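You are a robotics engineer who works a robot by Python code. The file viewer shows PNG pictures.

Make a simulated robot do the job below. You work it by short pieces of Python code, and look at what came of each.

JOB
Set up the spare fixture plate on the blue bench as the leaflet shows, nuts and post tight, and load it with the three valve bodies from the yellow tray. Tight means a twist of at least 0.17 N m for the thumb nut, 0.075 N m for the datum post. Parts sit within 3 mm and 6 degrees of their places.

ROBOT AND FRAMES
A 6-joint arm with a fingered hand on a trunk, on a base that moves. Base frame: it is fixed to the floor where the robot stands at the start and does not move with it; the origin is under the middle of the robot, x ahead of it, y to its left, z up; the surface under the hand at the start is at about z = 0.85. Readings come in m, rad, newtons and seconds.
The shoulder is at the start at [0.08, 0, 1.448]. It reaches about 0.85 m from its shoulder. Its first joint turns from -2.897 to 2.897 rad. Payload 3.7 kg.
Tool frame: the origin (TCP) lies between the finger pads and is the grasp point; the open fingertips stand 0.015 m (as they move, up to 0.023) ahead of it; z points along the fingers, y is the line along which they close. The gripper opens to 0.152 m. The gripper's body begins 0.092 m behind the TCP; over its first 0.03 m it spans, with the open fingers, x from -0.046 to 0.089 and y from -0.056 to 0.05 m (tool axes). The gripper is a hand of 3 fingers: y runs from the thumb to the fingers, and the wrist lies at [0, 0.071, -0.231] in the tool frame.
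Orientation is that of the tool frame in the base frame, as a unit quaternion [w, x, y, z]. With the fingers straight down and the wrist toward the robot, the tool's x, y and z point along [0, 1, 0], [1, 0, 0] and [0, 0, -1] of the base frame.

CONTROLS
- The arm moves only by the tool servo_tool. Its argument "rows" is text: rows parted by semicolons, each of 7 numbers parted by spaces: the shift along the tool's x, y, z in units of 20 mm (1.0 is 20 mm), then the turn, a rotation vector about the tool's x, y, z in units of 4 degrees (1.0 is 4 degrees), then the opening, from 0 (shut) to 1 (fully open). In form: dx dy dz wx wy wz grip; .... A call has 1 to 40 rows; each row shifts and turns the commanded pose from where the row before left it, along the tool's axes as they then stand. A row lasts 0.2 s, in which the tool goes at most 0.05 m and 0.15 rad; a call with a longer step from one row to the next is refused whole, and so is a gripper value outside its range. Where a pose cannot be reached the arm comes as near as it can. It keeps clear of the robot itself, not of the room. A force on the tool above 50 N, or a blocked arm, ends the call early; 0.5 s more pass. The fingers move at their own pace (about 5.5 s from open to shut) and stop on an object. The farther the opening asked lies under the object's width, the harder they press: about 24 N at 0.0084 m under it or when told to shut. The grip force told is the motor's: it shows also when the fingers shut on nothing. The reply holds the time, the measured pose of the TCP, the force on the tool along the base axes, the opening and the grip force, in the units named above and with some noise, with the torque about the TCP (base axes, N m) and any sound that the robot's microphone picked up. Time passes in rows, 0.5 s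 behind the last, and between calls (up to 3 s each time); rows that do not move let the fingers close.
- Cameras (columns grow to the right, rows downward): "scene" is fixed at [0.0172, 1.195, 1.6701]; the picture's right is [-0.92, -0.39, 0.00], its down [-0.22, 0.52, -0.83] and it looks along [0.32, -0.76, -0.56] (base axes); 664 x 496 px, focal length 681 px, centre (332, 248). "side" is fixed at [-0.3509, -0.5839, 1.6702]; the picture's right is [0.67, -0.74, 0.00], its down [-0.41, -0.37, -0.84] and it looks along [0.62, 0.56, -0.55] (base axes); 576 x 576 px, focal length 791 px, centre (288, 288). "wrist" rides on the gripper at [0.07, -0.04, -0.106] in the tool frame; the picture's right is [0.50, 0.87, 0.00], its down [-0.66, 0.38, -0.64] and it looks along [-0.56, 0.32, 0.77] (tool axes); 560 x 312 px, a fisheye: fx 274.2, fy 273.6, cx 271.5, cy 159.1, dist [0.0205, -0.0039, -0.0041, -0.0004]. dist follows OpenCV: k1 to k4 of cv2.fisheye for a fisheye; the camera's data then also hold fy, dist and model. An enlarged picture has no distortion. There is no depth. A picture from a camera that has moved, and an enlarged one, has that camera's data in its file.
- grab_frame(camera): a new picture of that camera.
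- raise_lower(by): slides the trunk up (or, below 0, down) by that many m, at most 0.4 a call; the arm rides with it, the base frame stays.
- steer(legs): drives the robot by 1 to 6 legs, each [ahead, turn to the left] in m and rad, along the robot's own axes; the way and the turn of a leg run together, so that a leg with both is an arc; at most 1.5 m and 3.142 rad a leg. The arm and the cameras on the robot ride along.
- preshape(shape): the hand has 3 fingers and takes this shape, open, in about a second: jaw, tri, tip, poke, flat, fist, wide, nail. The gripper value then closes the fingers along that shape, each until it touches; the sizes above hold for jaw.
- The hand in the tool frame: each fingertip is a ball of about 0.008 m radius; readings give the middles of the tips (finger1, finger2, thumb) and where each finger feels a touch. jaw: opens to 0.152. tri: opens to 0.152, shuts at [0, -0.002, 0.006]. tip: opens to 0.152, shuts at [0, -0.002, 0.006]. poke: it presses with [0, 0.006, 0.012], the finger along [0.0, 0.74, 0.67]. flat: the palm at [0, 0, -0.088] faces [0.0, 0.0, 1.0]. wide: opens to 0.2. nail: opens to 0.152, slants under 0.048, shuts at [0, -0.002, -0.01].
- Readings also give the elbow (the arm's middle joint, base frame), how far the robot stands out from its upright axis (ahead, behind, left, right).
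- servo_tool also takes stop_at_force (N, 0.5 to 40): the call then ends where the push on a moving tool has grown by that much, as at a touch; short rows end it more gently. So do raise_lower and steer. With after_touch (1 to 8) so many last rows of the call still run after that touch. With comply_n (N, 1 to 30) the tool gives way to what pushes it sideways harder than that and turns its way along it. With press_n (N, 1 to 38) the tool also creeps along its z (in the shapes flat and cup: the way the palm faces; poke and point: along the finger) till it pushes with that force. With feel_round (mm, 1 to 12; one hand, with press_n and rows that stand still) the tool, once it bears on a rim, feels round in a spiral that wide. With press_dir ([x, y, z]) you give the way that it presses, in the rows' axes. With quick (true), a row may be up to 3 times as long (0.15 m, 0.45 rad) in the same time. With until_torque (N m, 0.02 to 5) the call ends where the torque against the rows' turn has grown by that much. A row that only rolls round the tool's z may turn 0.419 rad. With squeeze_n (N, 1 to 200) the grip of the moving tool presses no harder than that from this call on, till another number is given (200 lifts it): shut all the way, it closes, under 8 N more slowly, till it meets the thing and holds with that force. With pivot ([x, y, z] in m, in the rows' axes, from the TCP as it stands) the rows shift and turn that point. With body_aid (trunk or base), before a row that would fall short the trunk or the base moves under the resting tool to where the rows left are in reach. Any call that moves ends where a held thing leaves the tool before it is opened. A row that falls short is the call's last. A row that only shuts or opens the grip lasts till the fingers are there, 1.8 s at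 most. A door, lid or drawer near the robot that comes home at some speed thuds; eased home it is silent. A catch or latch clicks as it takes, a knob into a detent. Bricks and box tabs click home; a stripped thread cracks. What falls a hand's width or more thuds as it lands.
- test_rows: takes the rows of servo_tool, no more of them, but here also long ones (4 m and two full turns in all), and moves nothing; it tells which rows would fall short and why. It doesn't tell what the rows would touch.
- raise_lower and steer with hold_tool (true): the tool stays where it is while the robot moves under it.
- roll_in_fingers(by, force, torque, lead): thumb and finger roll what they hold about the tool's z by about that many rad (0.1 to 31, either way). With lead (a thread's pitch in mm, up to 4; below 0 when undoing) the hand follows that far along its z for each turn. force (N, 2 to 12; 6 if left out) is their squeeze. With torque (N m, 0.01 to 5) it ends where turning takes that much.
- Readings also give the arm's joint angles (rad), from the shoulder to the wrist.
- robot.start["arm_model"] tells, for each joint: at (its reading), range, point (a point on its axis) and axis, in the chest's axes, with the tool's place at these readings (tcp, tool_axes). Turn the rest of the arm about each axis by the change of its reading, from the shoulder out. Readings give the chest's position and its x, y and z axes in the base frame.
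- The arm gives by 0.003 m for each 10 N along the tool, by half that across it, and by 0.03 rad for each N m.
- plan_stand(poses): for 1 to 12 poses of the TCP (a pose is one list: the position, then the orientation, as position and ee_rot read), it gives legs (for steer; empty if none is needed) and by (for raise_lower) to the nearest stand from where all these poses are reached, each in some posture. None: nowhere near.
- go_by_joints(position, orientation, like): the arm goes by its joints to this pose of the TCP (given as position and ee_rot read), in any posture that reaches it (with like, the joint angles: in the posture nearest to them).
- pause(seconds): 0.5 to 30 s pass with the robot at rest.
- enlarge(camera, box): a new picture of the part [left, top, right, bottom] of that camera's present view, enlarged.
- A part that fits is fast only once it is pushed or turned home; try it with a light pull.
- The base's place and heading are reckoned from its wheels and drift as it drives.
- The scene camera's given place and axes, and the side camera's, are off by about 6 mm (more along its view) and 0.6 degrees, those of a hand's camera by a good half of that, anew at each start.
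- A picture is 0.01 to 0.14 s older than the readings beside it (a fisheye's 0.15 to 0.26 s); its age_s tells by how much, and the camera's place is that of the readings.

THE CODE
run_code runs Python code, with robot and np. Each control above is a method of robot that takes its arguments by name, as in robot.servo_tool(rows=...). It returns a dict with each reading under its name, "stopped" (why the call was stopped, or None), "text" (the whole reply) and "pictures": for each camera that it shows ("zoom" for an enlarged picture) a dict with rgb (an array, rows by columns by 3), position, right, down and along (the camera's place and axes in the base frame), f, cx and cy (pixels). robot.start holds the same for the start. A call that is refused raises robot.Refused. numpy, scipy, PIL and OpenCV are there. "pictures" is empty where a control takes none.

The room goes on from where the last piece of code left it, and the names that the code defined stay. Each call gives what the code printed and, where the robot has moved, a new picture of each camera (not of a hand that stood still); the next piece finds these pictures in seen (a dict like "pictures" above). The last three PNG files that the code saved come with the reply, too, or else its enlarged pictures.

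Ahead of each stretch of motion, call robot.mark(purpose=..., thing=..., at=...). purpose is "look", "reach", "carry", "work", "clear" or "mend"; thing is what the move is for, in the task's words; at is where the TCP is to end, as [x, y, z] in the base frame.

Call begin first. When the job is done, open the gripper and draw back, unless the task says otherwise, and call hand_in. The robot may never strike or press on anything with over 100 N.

Request:
begin()

```text
The code runs in /workdir/runs/start0.
t: 0.0
position: [0.4701, 0.2402, 0.9222]
ee_rot: [0.0, 0.708, 0.706, 0.001]
wrist_force: [0.3, 0.0, -0.1]
torque: [-0.01, 0.04, 0.0]
grip_width: 0.1521
grip_force: 0.0
shape: jaw
fingertips: [[0.0723, 0.0412, 0.0056], [-0.0731, 0.042, 0.0065], [0.0001, -0.0835, 0.0062]]
joint angles: [-0.48, 0.796, 0.0, 0.597, 0.335, -2.011, 0.527]
elbow: [0.3181, 0.1252, 1.233]
trunk travel left (down, up): [-0.808, 0.032]
robot x, y, heading: [-0.0028, -0.0005, -0.003]
stands out: [0.602, 0.268, 0.336, 0.304]
chest position: [0.0006, 0.0004, 1.4472]
chest axes: [[1.0, 0.0, 0.0], [0.0, 1.0, -0.0001], [0.0, 0.0001, 1.0]]
at 0 s; pictures: scene, wrist, side
```

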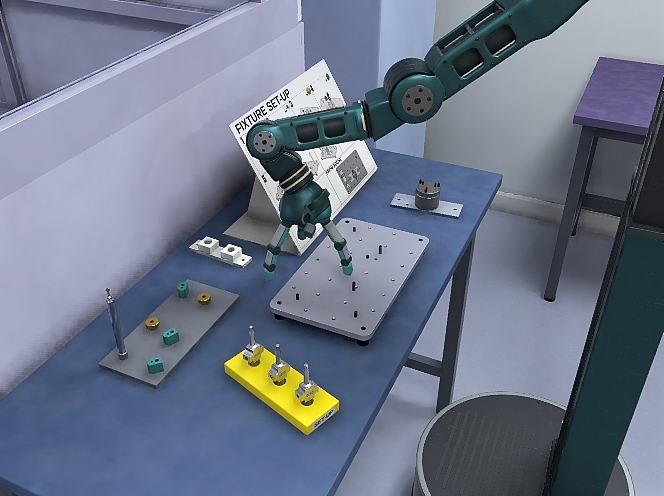

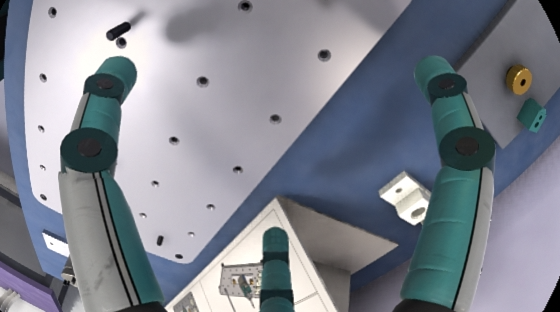

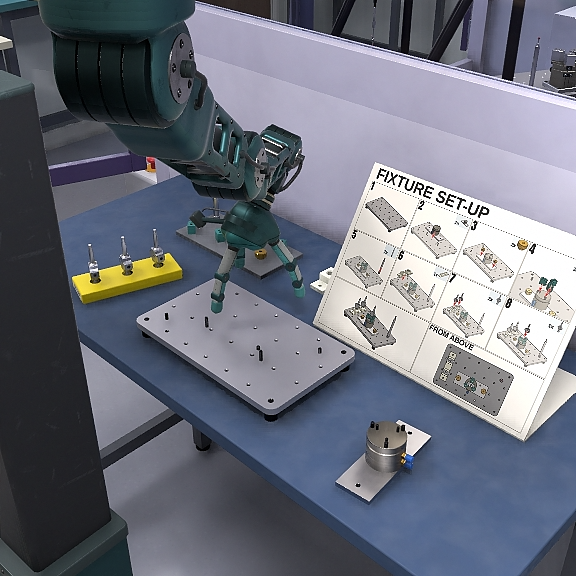

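```python
from PIL import Image
import json
def sv(p,name): Image.fromarray(np.asarray(p['rgb']).astype(np.uint8)).save(name)
def zoom(cam,box,name=None):
    r=robot.enlarge(camera=cam,box=list(box)); p=r['pictures']['zoom']
    if name: sv(p,name)
    return p
p=zoom('side',[310,150,576,440],'z1.png'); print({k:v for k,v in p.items() if k!='rgb'}, p['rgb'].shape)
p=zoom('side',[350,180,470,300],'z2.png')
p=zoom('side',[456,210,576,330],'z3.png')
print(robot.start.keys()); print(robot.start['arm_model'])
```

```text
{'position': array([-0.3509, -0.5839,  1.6702]), 'right': array([ 0.6678, -0.7444,  0.    ]), 'down': array([-0.4076, -0.3656, -0.8368]), 'along': array([ 0.6229,  0.5588, -0.5475]), 'f': 1571.6, 'cx': 4.0, 'cy': 274.1, 'age_s': 0.04} (576, 576, 3)
dict_keys(['stopped', 'text', 't', 'position', 'ee_rot', 'wrist_force', 'torque', 'grip_width', 'grip_force', 'shape', 'fingertips', 'joint angles', 'elbow', 'trunk travel left (down, up)', 'robot x, y, heading', 'stands out', 'chest position', 'chest axes', 'pictures', 'arm_model'])
{'at': [-0.48049, 0.79552, 0.0, 0.59708, 0.33458, -2.0101, 0.52657], 'range': [[-2.86234, 2.86234], [-1.15192, 2.16421], [0.0, 0.0], [0.03491, 2.56563], [-2.86234, 2.86234], [-2.00713, 0.95993], [-3.00197, 3.00197]], 'point': [[0.0799, -0.0001, 0.0983], [0.08, -0.0001, 0.0001], [0.1448, 0.0337, -0.0716], [0.3179, 0.1239, -0.2137], [0.3855, 0.1591, -0.2631], [0.5408, 0.2401, -0.2946], [0.4958, 0.2401, -0.3482]], 'axis': [[0.0, 0.0001, -1.0], [0.4622, -0.8868, -0.0001], [0.0, 0.0, 0.0], [0.4622, -0.8868, -0.0001], [0.8727, 0.4549, -0.1772], [0.385, -0.8645, -0.3232], [-0.6428, 0.0001, -0.766]], 'slides': [False, False, False, False, False, False, False], 'tcp': [0.4701, 0.2401, -0.5252], 'tool_axes': [[0.0, 1.0, 0.0001], [1.0, 0.0, 0.0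], [0.0, 0.0001, -1.0]]}
at 0 s; pictures: z1.png, z2.png, z3.png
```

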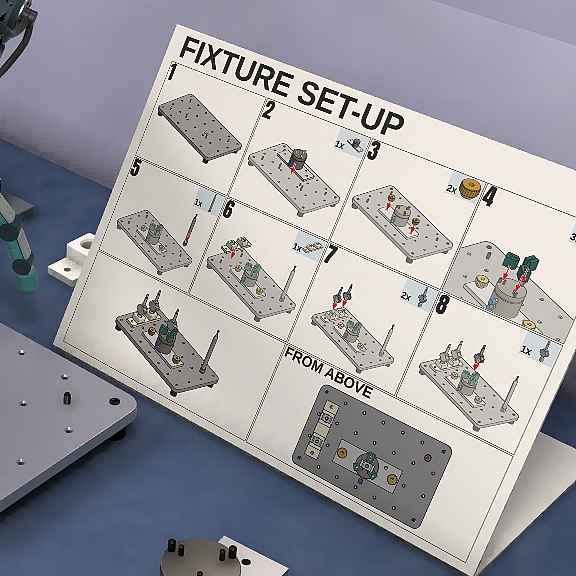

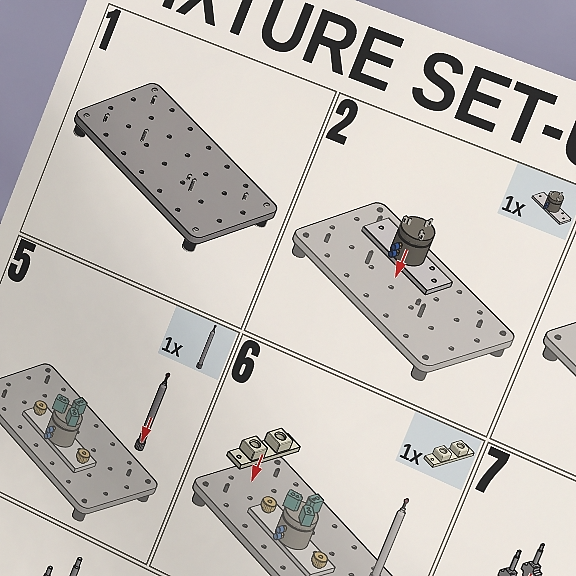

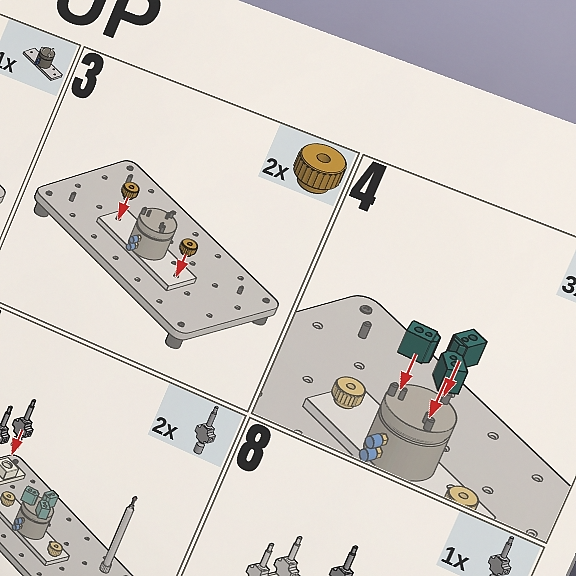

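```python
p=zoom('side',[426,330,522,426],'z1.png')
p=zoom('side',[325,275,421,371],'z2.png')
p=zoom('side',[490,250,576,336],'z3.png')
```

```text
at 0 s; pictures: z1.png, z2.png, z3.png
```

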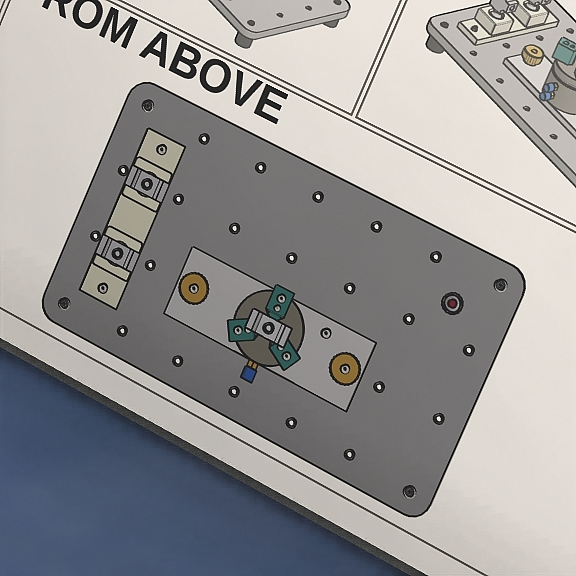

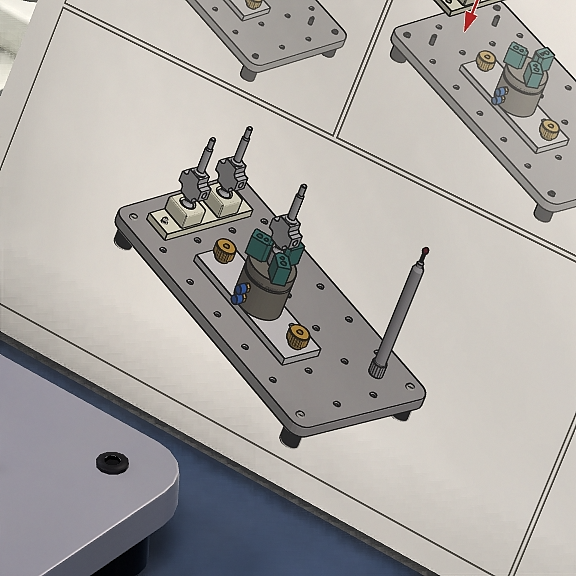

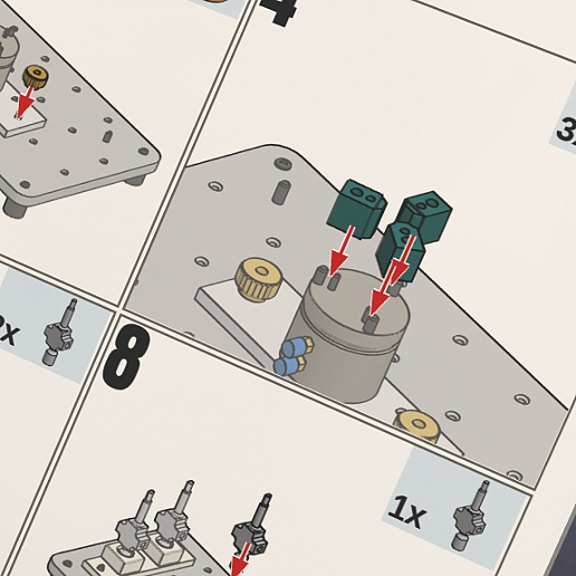

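```python
p=zoom('side',[370,245,460,335],'z1.png')
p=zoom('side',[425,270,515,360],'z2.png')
p=zoom('side',[480,292,570,382],'z3.png')
```

```text
at 0 s; pictures: z1.png, z2.png, z3.png
```

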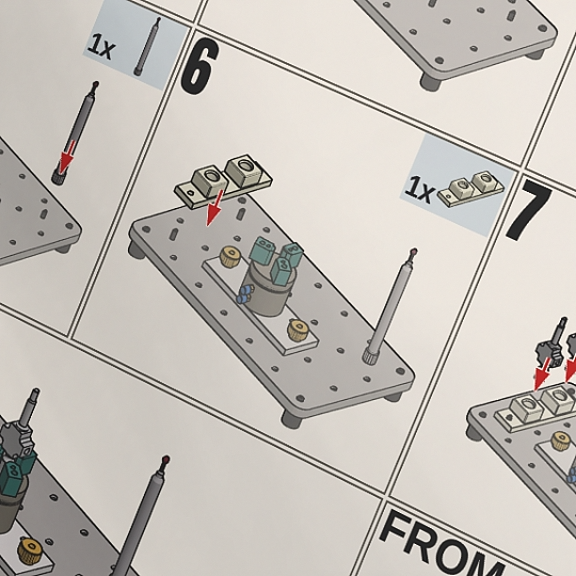

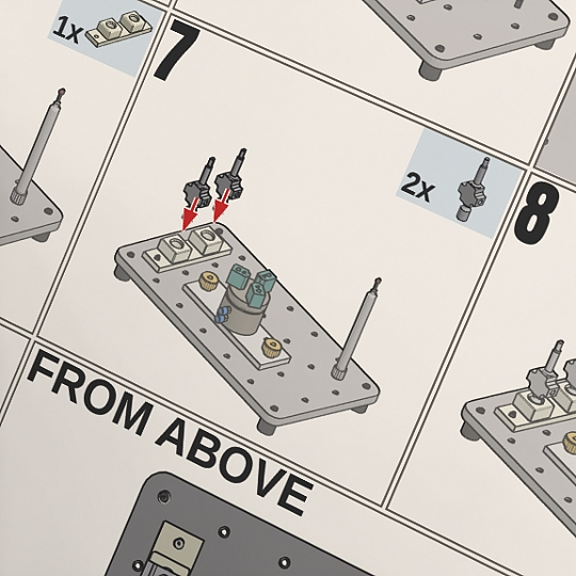

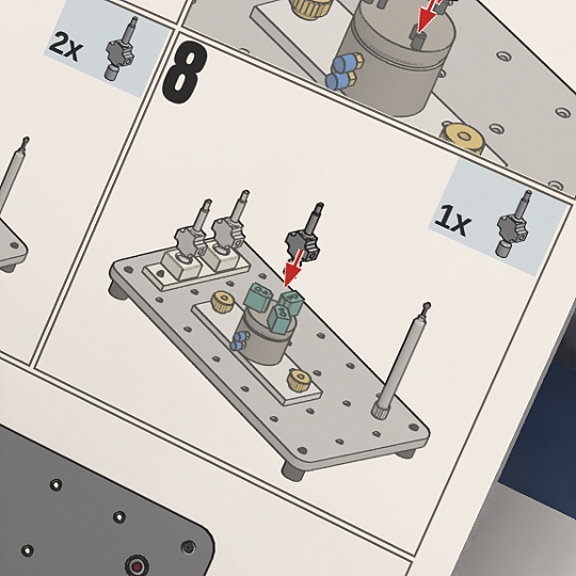

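```python
p=zoom('side',[125,240,365,480],'z1.png')
p=zoom('side',[325,400,440,515],'z2.png')
p=zoom('side',[65,200,190,325],'z3.png')
```

```text
at 0 s; pictures: z1.png, z2.png, z3.png
```

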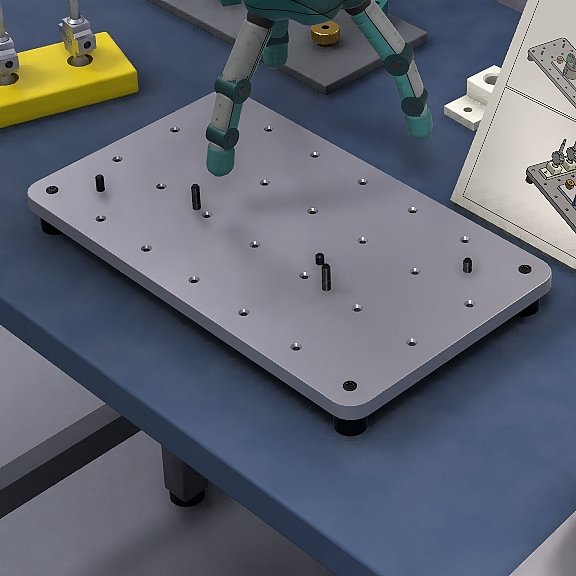

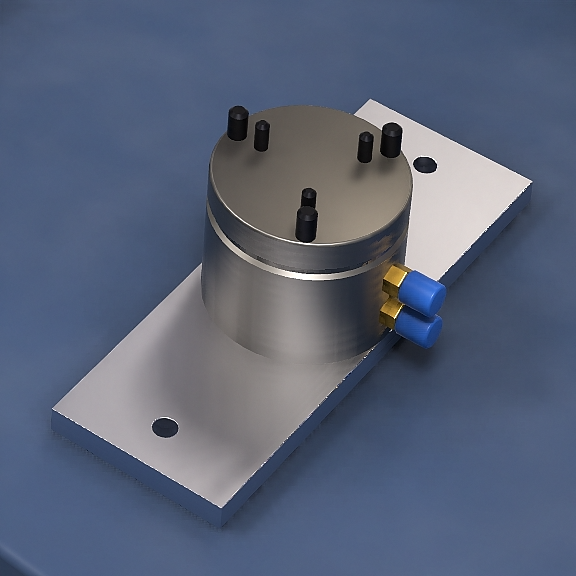

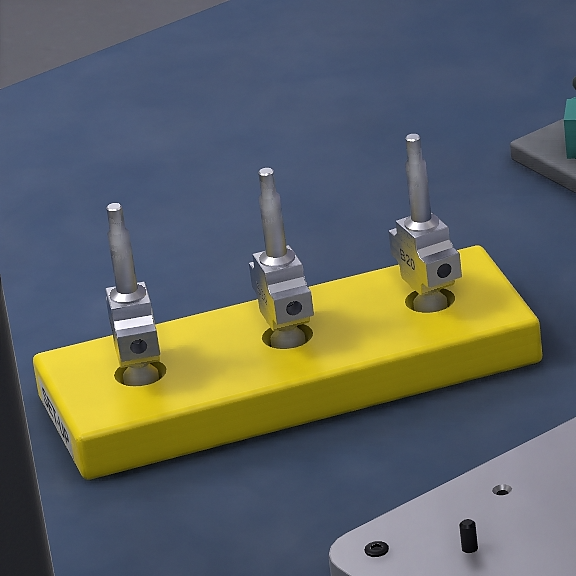

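```python
p=zoom('scene',[90,270,250,390],'z1.png')
p=zoom('scene',[215,320,360,440],'z2.png')
p=zoom('scene',[260,205,440,350],'z3.png')
```

```text
at 0 s; pictures: z1.png, z2.png, z3.png
```

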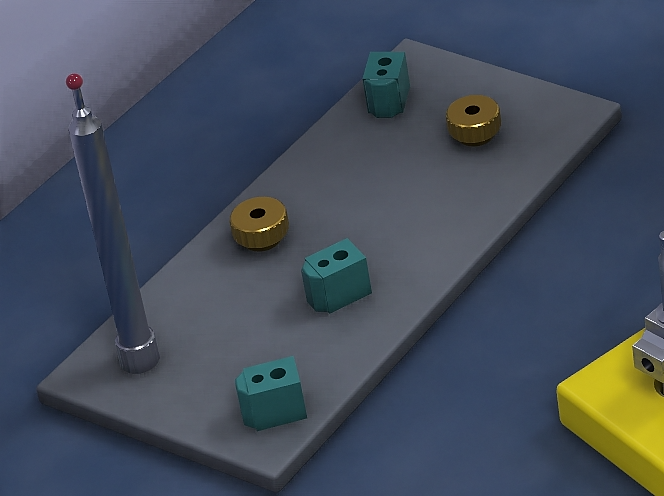

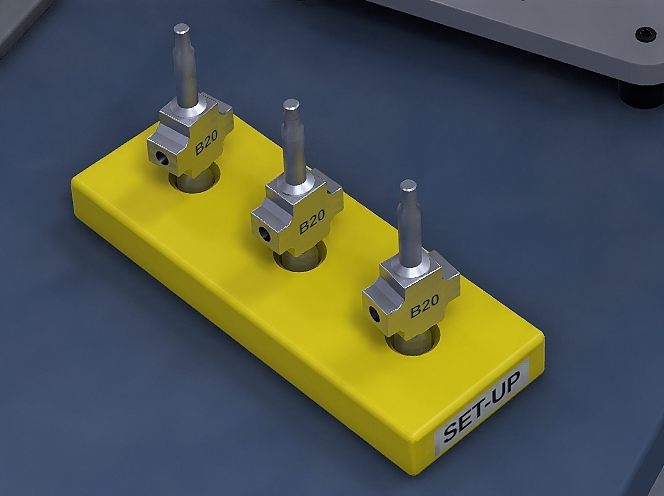

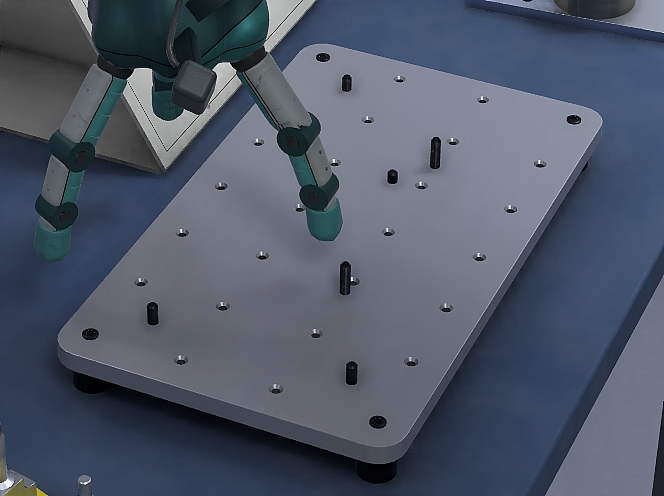

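```python
p=zoom('scene',[180,220,260,280],'z1.png')
p=zoom('scene',[382,165,470,231],'z2.png')
p=zoom('wrist',[350,150,470,240],'z3.png')
print({k:v for k,v in p.items() if k!='rgb'}, p['rgb'].shape)
print({k:v for k,v in robot.start['pictures']['wrist'].items() if k!='rgb'})
print(robot.start['text'])
```

```text
{'position': array([0.4286, 0.3106, 1.0265]), 'right': array([ 0.8655,  0.5008, -0.001 ]), 'down': array([ 0.3835, -0.6614,  0.6446]), 'along': array([ 0.3221, -0.5583, -0.7646]), 'f': 916.0, 'cx': -269.4, 'cy': 128.8, 'age_s': 0.236} (560, 560, 3)
{'position': array([0.4286, 0.3106, 1.0265]), 'right': array([ 0.8655,  0.5008, -0.001 ]), 'down': array([ 0.3835, -0.6614,  0.6446]), 'along': array([ 0.3221, -0.5583, -0.7646]), 'f': 274.2, 'cx': 271.5, 'cy': 159.1, 'fy': 273.6, 'dist': array([ 0.0205, -0.0039, -0.0041, -0.0004]), 'model': 'fisheye', 'age_s': 0.236}
t: 0.0
position: [0.4701, 0.2402, 0.9222]
ee_rot: [0.0, 0.708, 0.706, 0.001]
wrist_force: [0.3, 0.0, -0.1]
torque: [-0.01, 0.04, 0.0]
grip_width: 0.1521
grip_force: 0.0
shape: jaw
fingertips: [[0.0723, 0.0412, 0.0056], [-0.0731, 0.042, 0.0065], [0.0001, -0.0835, 0.0062]]
joint angles: [-0.48, 0.796, 0.0, 0.597, 0.335, -2.011, 0.527]
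elbow: [0.3181, 0.1252, 1.233]
trunk travel left (down, up): [-0.808, 0.032]
robot x, y, heading: [-0.0028, -0.0005, -0.003]
stands out: [0.602, 0.268, 0.336, 0.304]
chest position: [0.0006, 0.0004, 1.4472]
chest axes: [[1.0, 0.0, 0.0], [0.0, 1.0, -0.0001], [0.0, 0.0001, 1.0]]
at 0 s; pictures: z1.png, z2.png, z3.png
```

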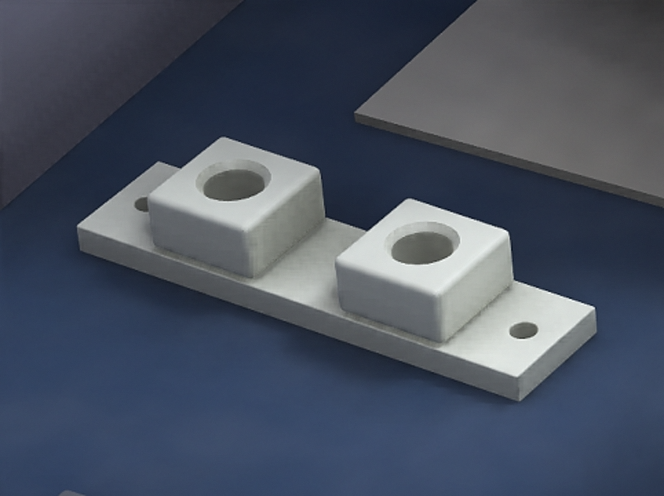

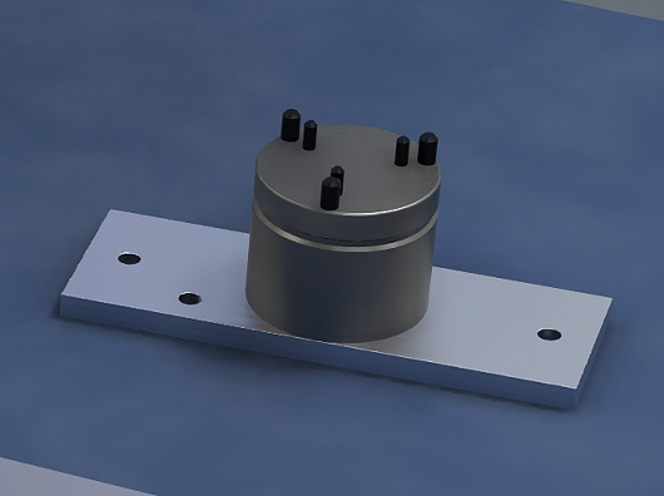

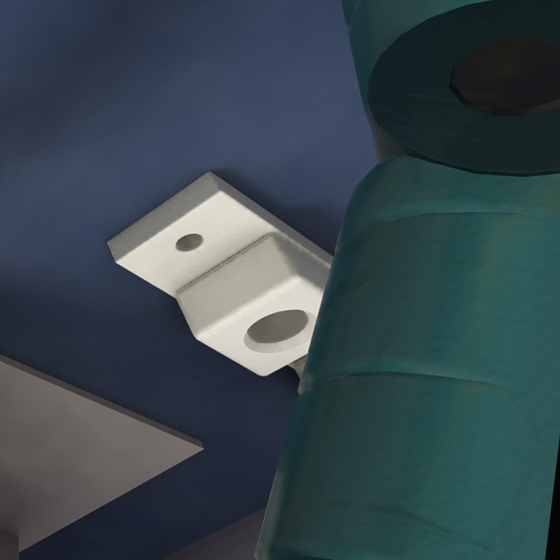

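```python
import cv2, time, pickle
from scipy.spatial.transform import Rotation as Rot
from scipy.optimize import least_squares
S0=robot.start['pictures']
for c in S0: print(c,{k:v for k,v in S0[c].items() if k!='rgb'})
def mosaic(cam,box,K=6):
    W,H=(664,496) if cam=='scene' else (576,576)
    f0=S0[cam]['f'];cx0=S0[cam]['cx'];cy0=S0[cam]['cy']
    out=np.zeros((H*K,W*K,3),np.uint8)
    tw,th=W/K,H/K
    y=box[1]
    while y<box[3]:
        x=box[0]
        while x<box[2]:
            xx=min(x,W-tw);yy=min(y,H-th)
            p=zoom(cam,[xx,yy,xx+tw,yy+th])
            s=f0*K/p['f']
            # continuous: U=(u-cx)*s+cx0*K
            M=np.array([[s,0,(0.5-p['cx'])*s+cx0*K-0.5],[0,s,(0.5-p['cy'])*s+cy0*K-0.5]])
            w=cv2.warpAffine(p['rgb'],M,(W*K,H*K),flags=cv2.INTER_CUBIC,borderMode=cv2.BORDER_REPLICATE)
            m=cv2.warpAffine(np.ones(p['rgb'].shape[:2],np.uint8),M,(W*K,H*K),flags=cv2.INTER_NEAREST)
            out[m>0]=w[m>0]
            x+=tw-2
        y+=th-2
    print(cam,p['f'],p['f']/f0)
    return out
t=time.time()
MS={'scene':mosaic('scene',[90,165,480,440]),'side':mosaic('side',[65,190,440,510])}
print(time.time()-t)
for c in MS: np.save('m0_'+c+'.npy',MS[c])
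```

```text
scene {'position': array([0.0172, 1.195 , 1.6701]), 'right': array([-0.9202, -0.3915,  0.    ]), 'down': array([-0.221 ,  0.5194, -0.8254]), 'along': array([ 0.3232, -0.7595, -0.5645]), 'f': 681.4, 'cx': 332.0, 'cy': 248.0, 'age_s': 0.016}
wrist {'position': array([0.4286, 0.3106, 1.0265]), 'right': array([ 0.8655,  0.5008, -0.001 ]), 'down': array([ 0.3835, -0.6614,  0.6446]), 'along': array([ 0.3221, -0.5583, -0.7646]), 'f': 274.2, 'cx': 271.5, 'cy': 159.1, 'fy': 273.6, 'dist': array([ 0.0205, -0.0039, -0.0041, -0.0004]), 'model': 'fisheye', 'age_s': 0.236}
side {'position': array([-0.3509, -0.5839,  1.6702]), 'right': array([ 0.6678, -0.7444,  0.    ]), 'down': array([-0.4076, -0.3656, -0.8368]), 'along': array([ 0.6229,  0.5588, -0.5475]), 'f': 791.3, 'cx': 288.0, 'cy': 288.0, 'age_s': 0.04}
scene 4086.6 5.997358379806281
side 4747.6 5.999747251358524
48.94606900215149
at 0 s; pictures: 049_zoom.png, 050_zoom.png, 051_zoom.png
```

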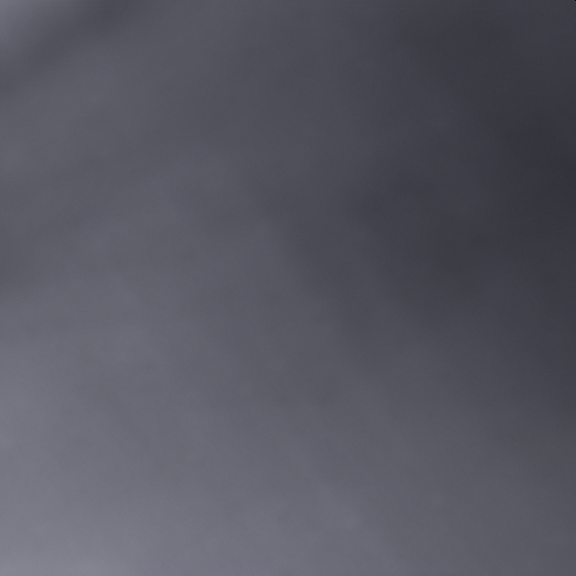

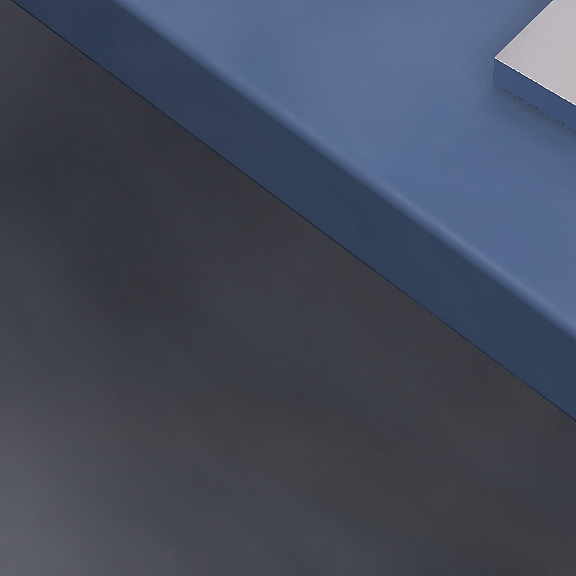

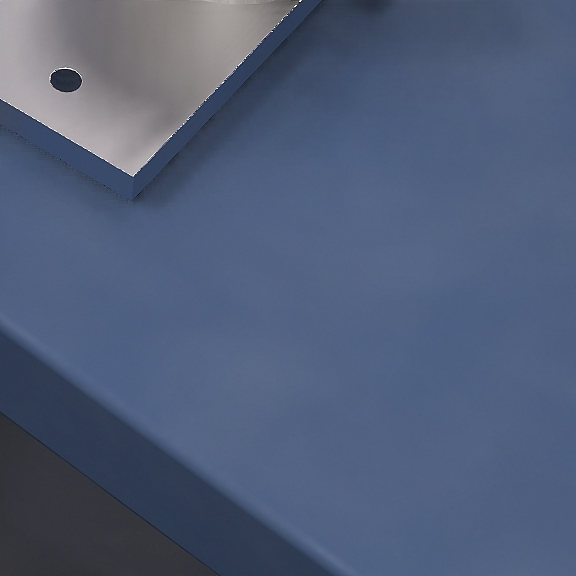

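```python
def crop(img,x0,y0,w,h,name,s=1,gamma=1.0):
    c=img[y0:y0+h,x0:x0+w]
    if s!=1: c=cv2.resize(c,None,fx=s,fy=s,interpolation=cv2.INTER_CUBIC if s>1 else cv2.INTER_AREA)
    if gamma!=1: c=(255*(c/255.)**gamma).astype(np.uint8)
    if name: Image.fromarray(c).save(name)
    return c
crop(MS['scene'],1550,1250,1100,850,'z1.png')
crop(MS['side'],780,1620,1400,920,'z2.png')
```

```text
at 0 s; pictures: z1.png, z2.png
```

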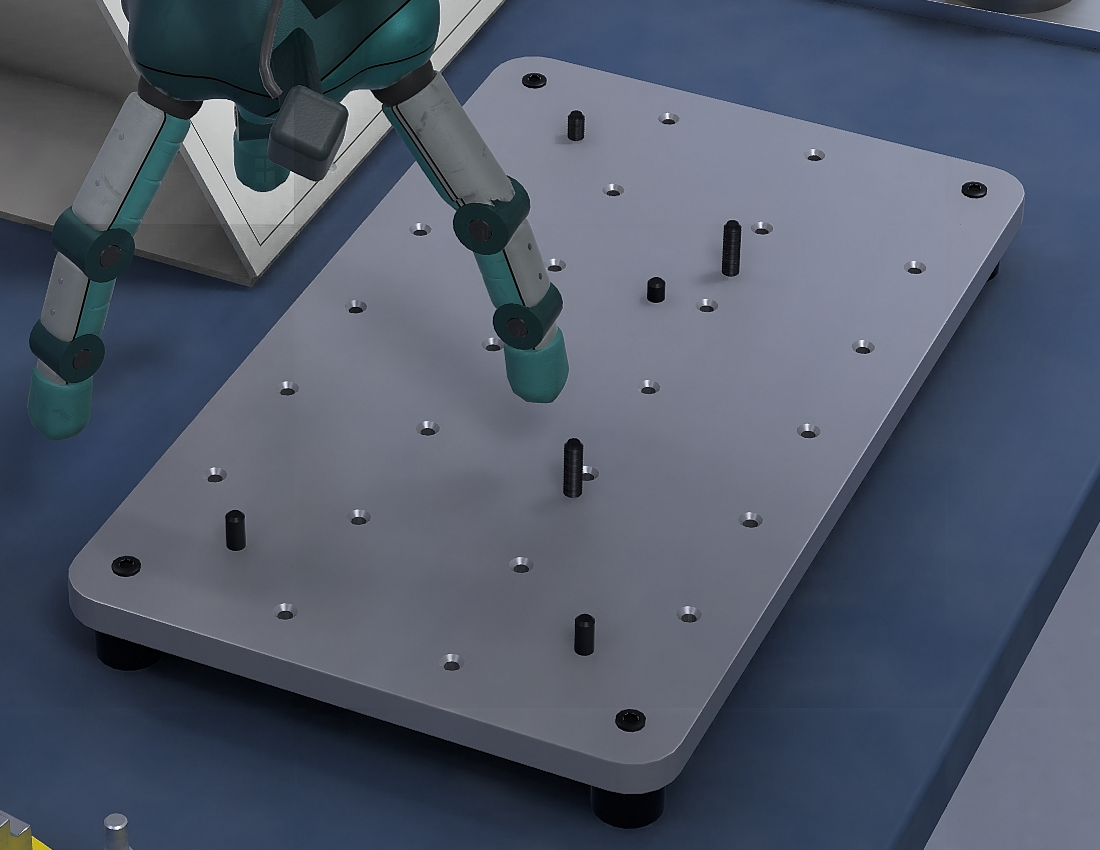

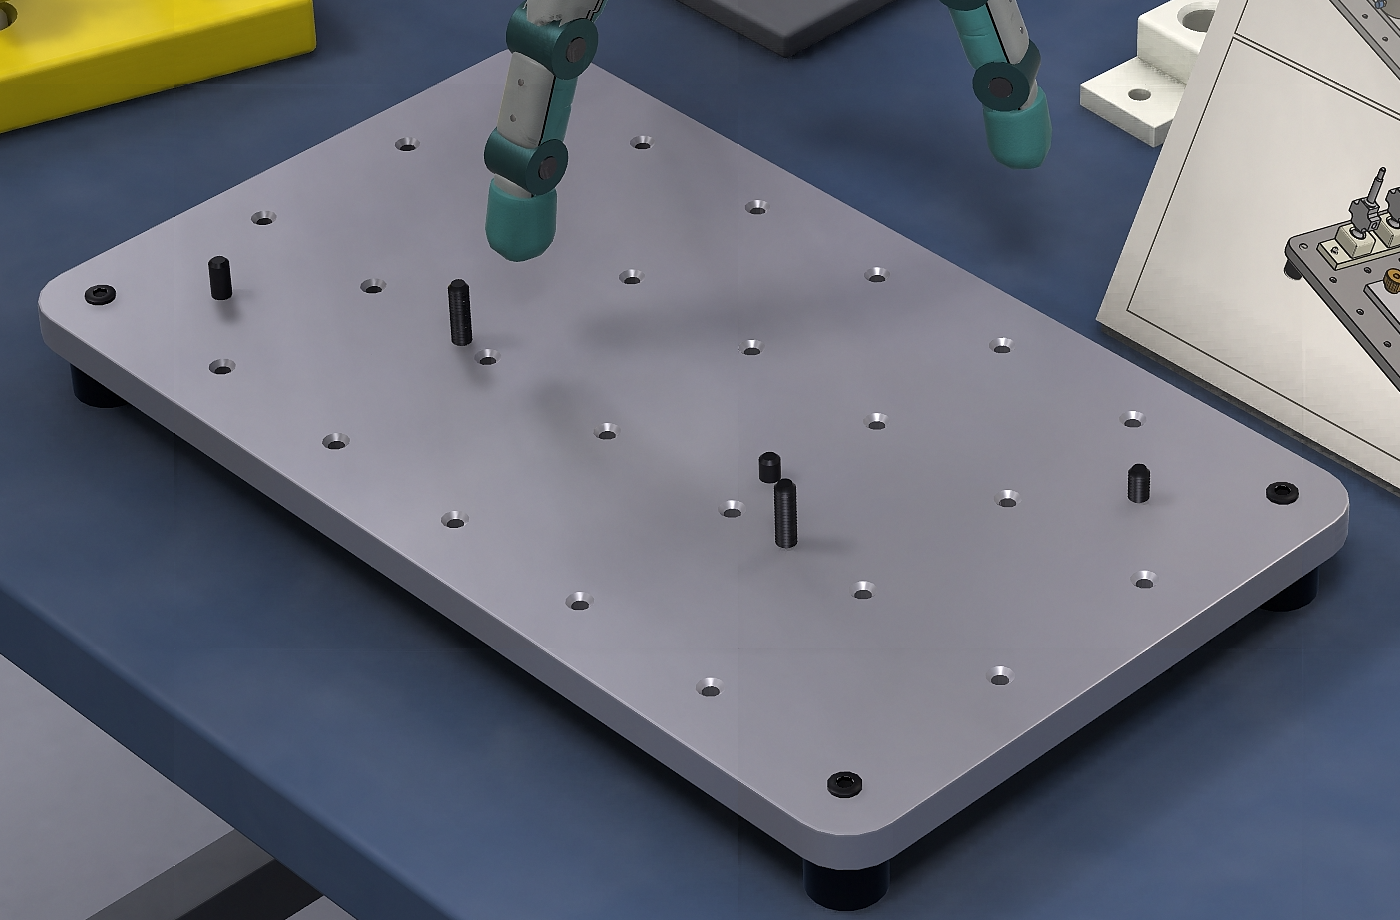

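```python
def camR(p):
    R=np.array([p['right'],p['down'],p['along']],float).T
    u,s,vt=np.linalg.svd(R); return u@vt
def q2R(q): return Rot.from_quat([q[1],q[2],q[3],q[0]]).as_matrix()
def R2q(R):
    q=Rot.from_matrix(R).as_quat(); return [q[3],q[0],q[1],q[2]]
class Cam:
    def __init__(s,C,R,f,cx,cy): s.C=np.array(C,float);s.R=R;s.f=f;s.cx=cx;s.cy=cy
    def proj(s,P):
        q=(np.asarray(P,float)-s.C)@s.R
        return np.stack([q[...,0]/q[...,2]*s.f+s.cx,q[...,1]/q[...,2]*s.f+s.cy],-1)
    def ray(s,uv):
        uv=np.asarray(uv,float)
        d=np.stack([(uv[...,0]-s.cx)/s.f,(uv[...,1]-s.cy)/s.f,np.ones(uv.shape[:-1])],-1)@s.R.T
        return d/np.linalg.norm(d,axis=-1,keepdims=True)
    def onz(s,uv,z):
        d=s.ray(uv); return s.C+d*((z-s.C[2])/d[...,2])[...,None]
    def adj(s,d): return Cam(s.C+s.R@d[:3],s.R@Rot.from_rotvec(d[3:6]).as_matrix(),s.f,s.cx,s.cy)
def tri(obs):
    A=np.zeros((3,3));b=np.zeros(3)
    for c,uv in obs:
        d=c.ray(uv);M=np.eye(3)-np.outer(d,d);A+=M;b+=M@c.C
    P=np.linalg.solve(A,b)
    return P,[np.round(c.proj(P)-uv,1) for c,uv in obs]
N0={c:Cam(S0[c]['position'],camR(S0[c]),S0[c]['f']*6,S0[c]['cx']*6-0.5,S0[c]['cy']*6-0.5) for c in ['scene','side']}
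G={'side':{(1,0):(222,367),(2,0):(336,441),(3,0):(454,519),(4,0):(579,601),(5,0):(709,687),(0,1):(263,217),(1,1):(373,285),(2,1):(487,356),(3,1):(607,431),(4,1):(732,508),(5,1):(863,590),(6,1):(1000,675),(0,2):(407,144),(2,2):(632,276),(3,2):(751,347),(4,2):(876,421),(5,2):(1007,498),(6,2):(1144,579),(1,3):(643,142),(2,3):(757,207),(3,3):(876,274),(4,3):(1001,345),(5,3):(1132,419)},
'scene':{(1,0):(689,614),(2,0):(751,520),(3,0):(808,430),(4,0):(863,346),(5,0):(915,267),(0,1):(451,662),(1,1):(521,564),(3,1):(649,386),(4,1):(707,305),(5,1):(762,228),(6,1):(814,154),(0,2):(285,611),(1,2):(358,517),(2,2):(427,428),(5,2):(613,189),(6,2):(668,118),(1,3):(215,474),(2,3):(287,388),(3,3):(355,306),(4,3):(420,229)}}
OFF={'side':np.array([780,1620]),'scene':np.array([1550,1250])}
G={c:{k:np.array(v)+OFF[c] for k,v in G[c].items()} for c in G}
np.set_printoptions(precision=4,suppress=True,linewidth=150)
for k in G['side']:
    if k in G['scene']: print(k,*tri([(N0[c],G[c][k]) for c in G]))
WF=1000.;WW,WH=3400,1900
def wmosaic(boxes=None):
    out=np.zeros((WH,WW,3),np.uint8)
    if boxes is None: boxes=[[x,y,x+120,y+120] for y in (0,96,192) for x in (20,120,220,320,420)]
    for b in boxes:
        p=zoom('wrist',b); s=WF/p['f']
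        M=np.array([[s,0,(0.5-p['cx'])*s+WW/2],[0,s,(0.5-p['cy'])*s+WH/2]])
        w=cv2.warpAffine(p['rgb'],M,(WW,WH),flags=cv2.INTER_CUBIC,borderMode=cv2.BORDER_REPLICATE)
        m=cv2.warpAffine(np.ones(p['rgb'].shape[:2],np.uint8),M,(WW,WH),flags=cv2.INTER_NEAREST)
        out[m>0]=w[m>0]
        print(b,p['f'],p['position'],p['along'])
    return out,Cam(p['position'],camR(p),WF,WW/2,WH/2)
W0,WC0=wmosaic()
crop(W0,0,0,WW,WH,'z1.png',0.5)
```

```text
(1, 0) [0.3191 0.2886 0.8783] [array([ 8.8, -8.9]), array([8.2, 8.2])]
(2, 0) [0.317  0.2386 0.8787] [array([ 8.7, -9.1]), array([7.8, 7.9])]
(3, 0) [0.3151 0.1886 0.8791] [array([  9.9, -10.5]), array([8.6, 8.6])]
(4, 0) [0.3131 0.1385 0.8794] [array([ 10.3, -11.1]), array([8.5, 8.6])]
(5, 0) [0.311  0.0886 0.8796] [array([ 10.7, -11.8]), array([8.5, 8.6])]
(0, 1) [0.3766 0.337  0.878 ] [array([ 8.1, -8.7]), array([8.1, 8.6])]
(1, 1) [0.3746 0.2866 0.8784] [array([ 8.4, -9.3]), array([8.1, 8.6])]
(3, 1) [0.3704 0.1863 0.8789] [array([  9.2, -10.4]), array([8. , 8.7])]
(4, 1) [0.3685 0.1364 0.8792] [array([  9.3, -10.7]), array([7.8, 8.5])]
(5, 1) [0.3666 0.0863 0.8792] [array([  9.9, -11.5]), array([7.9, 8.6])]
(6, 1) [0.3647 0.0362 0.8796] [array([ 10.6, -12.6]), array([8.1, 8.9])]
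(0, 2) [0.432  0.3347 0.8777] [array([ 7.9, -9.1]), array([8., 9.])]
(2, 2) [0.4282 0.2346 0.8783] [array([  8.5, -10.1]), array([7.8, 9. ])]
(5, 2) [0.422  0.0842 0.8792] [array([  9.9, -12.2]), array([8. , 9.3])]
(6, 2) [0.4202 0.0342 0.8793] [array([ 10.3, -13. ]), array([8. , 9.4])]
(1, 3) [0.4805 0.2824 0.8778] [array([ 7.9, -9.8]), array([7.7, 9.3])]
(2, 3) [0.4784 0.2326 0.8781] [array([  8.4, -10.6]), array([7.9, 9.5])]
(3, 3) [0.4764 0.1827 0.8785] [array([  8.9, -11.3]), array([7.9, 9.6])]
(4, 3) [0.4744 0.1326 0.8787] [array([  9.2, -11.8]), array([7.8, 9.6])]
[20, 0, 140, 120] 540.8 [0.4286 0.3106 1.0265] [ 0.3221 -0.5583 -0.7646]
[120, 0, 240, 120] 944.3 [0.4286 0.3106 1.0265] [ 0.3221 -0.5583 -0.7646]
[220, 0, 340, 120] 1069.9 [0.4286 0.3106 1.0265] [ 0.3221 -0.5583 -0.7646]
[320, 0, 440, 120] 895.3 [0.4286 0.3106 1.0265] [ 0.3221 -0.5583 -0.7646]
[420, 0, 540, 120] 282.0 [0.4286 0.3106 1.0265] [ 0.3221 -0.5583 -0.7646]
[20, 96, 140, 216] 704.2 [0.4286 0.3106 1.0265] [ 0.3221 -0.5583 -0.7646]
[120, 96, 240, 216] 1100.5 [0.4286 0.3106 1.0265] [ 0.3221 -0.5583 -0.7646]
[220, 96, 340, 216] 1232.7 [0.4286 0.3106 1.0265] [ 0.3221 -0.5583 -0.7646]
[320, 96, 440, 216] 1047.3 [0.4286 0.3106 1.0265] [ 0.3221 -0.5583 -0.7646]
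[420, 96, 540, 216] 623.4 [0.4286 0.3106 1.0265] [ 0.3221 -0.5583 -0.7646]
[20, 192, 140, 312] 554.6 [0.4286 0.3106 1.0265] [ 0.3221 -0.5583 -0.7646]
[120, 192, 240, 312] 966.6 [0.4286 0.3106 1.0265] [ 0.3221 -0.5583 -0.7646]
[220, 192, 340, 312] 1088.4 [0.4286 0.3106 1.0265] [ 0.3221 -0.5583 -0.7646]
[320, 192, 440, 312] 909.0 [0.4286 0.3106 1.0265] [ 0.3221 -0.5583 -0.7646]
[420, 192, 540, 312] 477.0 [0.4286 0.3106 1.0265] [ 0.3221 -0.5583 -0.7646]
at 0 s; pictures: z1.png
```

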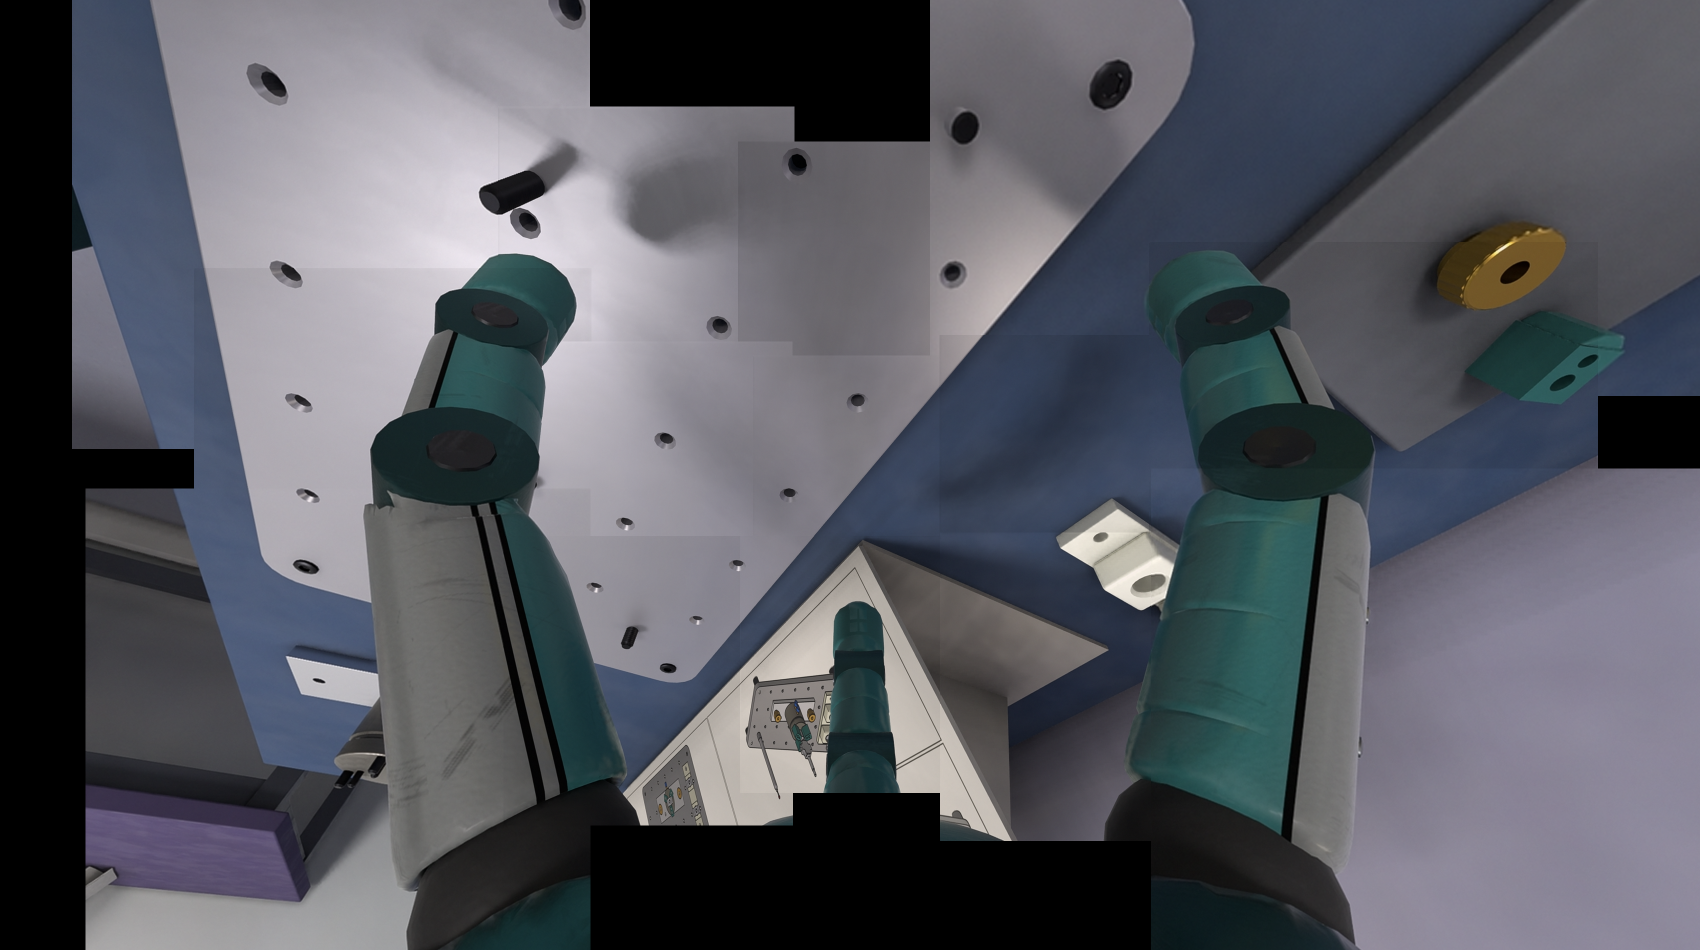

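```python
from scipy.ndimage import map_coordinates, gaussian_filter
from scipy.optimize import minimize
def rect(img,cam,P,half,res,ax=None):
    # top view: columns along -y (robot's right), rows along -x (toward robot)
    n=int(round(half/res)); a=np.arange(-n,n+1)*res
    U,V=np.meshgrid(a,a)
    e1,e2=(np.array([0,-1.,0]),np.array([-1.,0,0])) if ax is None else ax
    Q=np.asarray(P)+U[...,None]*e1+V[...,None]*e2
    uv=cam.proj(Q).astype(np.float32)
    return cv2.remap(img,uv[...,0],uv[...,1],cv2.INTER_CUBIC)
def circfit(img,cam,P,r,srch=0.001,fixr=False,res=0.00005,sig=3,dr=0.15):
    half=r*1.3+srch+0.001
    I=rect(img,cam,P,half,res).astype(float).mean(2); n=I.shape[0]//2
    gx=gaussian_filter(I,sig,order=(0,1));gy=gaussian_filter(I,sig,order=(1,0))
    th=np.linspace(0,2*np.pi,90,endpoint=False);c,s=np.cos(th),np.sin(th)
    def sc(p):
        rr=r/res if fixr else p[2]
        xy=[n+p[1]+rr*s,n+p[0]+rr*c]
        g=map_coordinates(gx,xy,order=1)*c+map_coordinates(gy,xy,order=1)*s
        return -np.mean((g*g+0.01)**0.25)
    k=srch/res
    best=min(((sc([a,b,q*r/res]),a,b,q*r/res) for a in np.arange(-k,k+1,3) for b in np.arange(-k,k+1,3) for q in ([1] if fixr else [1-dr,1-dr/2,1,1+dr/2,1+dr])))
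    x0=np.array(best[1:])
    o=minimize(sc,x0,method='Nelder-Mead',options={'initial_simplex':np.vstack([x0,x0+np.eye(3)*1.5])})
    Q=np.asarray(P)+np.array([-o.x[1],-o.x[0],0])*res
    return Q,(r if fixr else o.x[2]*res),-o.fun
GW={(2,0):(267,83),(3,0):(286,273),(4,0):(299,402),(5,0):(308,495),(2,1):(525,222),(1,2):(795,162),(2,2):(718,327),(3,2):(665,440),(4,2):(625,523),(5,2):(595,587),(1,3):(952,274),(2,3):(857,402),(3,3):(788,494),(4,3):(737,565),(5,3):(696,620)}
G['w0']={k:np.array(v)*2+0.5 for k,v in GW.items()}
N0['w0']=WC0; MS['w0']=W0
GR={}
tiles=[]
for c in G:
    GR[c]={}
    for k,uv in G[c].items():
        P=N0[c].onz(uv,0.8785)
        Q,r,s=circfit(MS[c],N0[c],P,0.0035,srch=0.0006,dr=0.06)
        GR[c][k]=N0[c].proj(Q)
        print(c,k,np.round(GR[c][k]-uv,1),round(r*1000,2),round(s,2),end=' | ')
        t=rect(MS[c],N0[c],Q,0.005,0.0001).copy(); cv2.circle(t,(50,50),int(round(r/0.0001)),(255,0,0),1); tiles.append(t)
while len(tiles)%10: tiles.append(tiles[0]*0)
Image.fromarray(np.vstack([np.hstack(tiles[i:i+10]) for i in range(0,len(tiles),10)])).save('z1.png')
```

```text
side (1, 0) [-0.3 -1. ] 3.72 2.8 | side (2, 0) [-0.5 -0.3] 3.74 2.66 | side (3, 0) [ 0.5 -0.1] 3.75 2.39 | side (4, 0) [ 0.2 -0.4] 3.75 2.18 | side (5, 0) [ 0.6 -0.5] 3.68 2.0 | side (0, 1) [0.3 0.4] 3.73 2.61 | side (1, 1) [-0.3  0.4] 3.71 2.42 | side (2, 1) [0.1 0.5] 3.73 1.82 | side (3, 1) [-0.4 -0.3] 3.74 1.85 | side (4, 1) [-0.5  0.5] 3.75 1.83 | side (5, 1) [-0.3 -0.1] 3.74 1.73 | side (6, 1) [-0.2  0.1] 3.77 1.97 | side (0, 2) [-0.1 -0.3] 3.73 2.35 | side (2, 2) [-0.8  0.3] 3.67 2.09 | side (3, 2) [-0.5  0. ] 3.72 1.84 | side (4, 2) [ 0.2 -0.2] 3.76 1.76 | side (5, 2) [0.1 0.1] 3.76 1.91 | side (6, 2) [-0.2 -0. ] 3.72 1.87 | side (1, 3) [-1.5 -0.1] 3.62 2.04 | side (2, 3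) [-0.1 -0.3] 3.71 2.07 | side (3, 3) [0.6 0.4] 3.74 1.91 | side (4, 3) [0.6 0. ] 3.72 2.01 | side (5, 3) [ 0.4 -0.3] 3.75 1.97 | scene (1, 0) [-0.4 -0.2] 3.79 1.84 | scene (2, 0) [-0.9 -0.5] 3.8 1.96 | scene (3, 0) [0.1 0.5] 3.78 2.15 | scene (4, 0) [-0.2  0.5] 3.81 2.17 | scene (5, 0) [-0.6  0. ] 3.79 2.19 | scene (0, 1) [ 0.3 -0.2] 3.81 1.6 | scene (1, 1) [-0.2  0.5] 3.81 1.81 | scene (3, 1) [-0.9  0.6] 3.78 1.83 | scene (4, 1) [-0.6  0. ] 3.8 1.97 | scene (5, 1) [-0.5 -0.3] 3.81 2.13 | scene (6, 1) [-0.   0.5] 3.78 2.02 | scene (0, 2) [-0.2  0. ] 3.8 1.72 | scene (1, 2) [ 0.4 -0.3] 3.75 1.74 | scene (2, 2) [ 0.3 -0.2] 3.81 1.94 | scene (5, 2) [-0.2  0.5] 3.79 2.0 | scene (6, 2) [0.2 0.2] 3.79 2.05 | scene (1, 3) [-0.6  0.4] 3.79 1.8 | scene (2, 3) [-0.1 -0.1] 3.75 1.65 | scene (3, 3) [0.4 0.3] 3.72 1.86 | scene (4, 3) [-0.2  0. ] 3.81 2.03 | w0 (2, 0) [0.1 2.7] 3.84 2.72 | w0 (3, 0) [-0.3  2.5] 3.83 2.95 | w0 (4, 0) [-1.   1.4] 3.83 2.74 | w0 (5, 0) [-0.8  0.6] 3.84 2.44 | w0 (2, 1) [0.1 2.8] 3.82 3.77 | w0 (1, 2) [2.9 7.1] 3.84 1.21 | w0 (2, 2) [1.3 1.5] 3.84 2.16 | w0 (3, 2) [-0.6  1.4] 3.82 2.34 | w0 (4, 2) [-0.1  1.3] 3.82 2.23 | w0 (5, 2) [-0.9  0.5] 3.83 2.02 | w0 (1, 3) [1.4 1.4] 3.81 2.04 | w0 (2, 3) [ 0.6 -3.9] 2.33 2.72 | w0 (3, 3) [1.4 2.1] 3.81 1.61 | w0 (4, 3) [-0.   0.2] 3.81 1.68 | w0 (5, 3) [ 0.6 -0.3] 3.79 1.63 |
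at 0 s; pictures: z1.png
```

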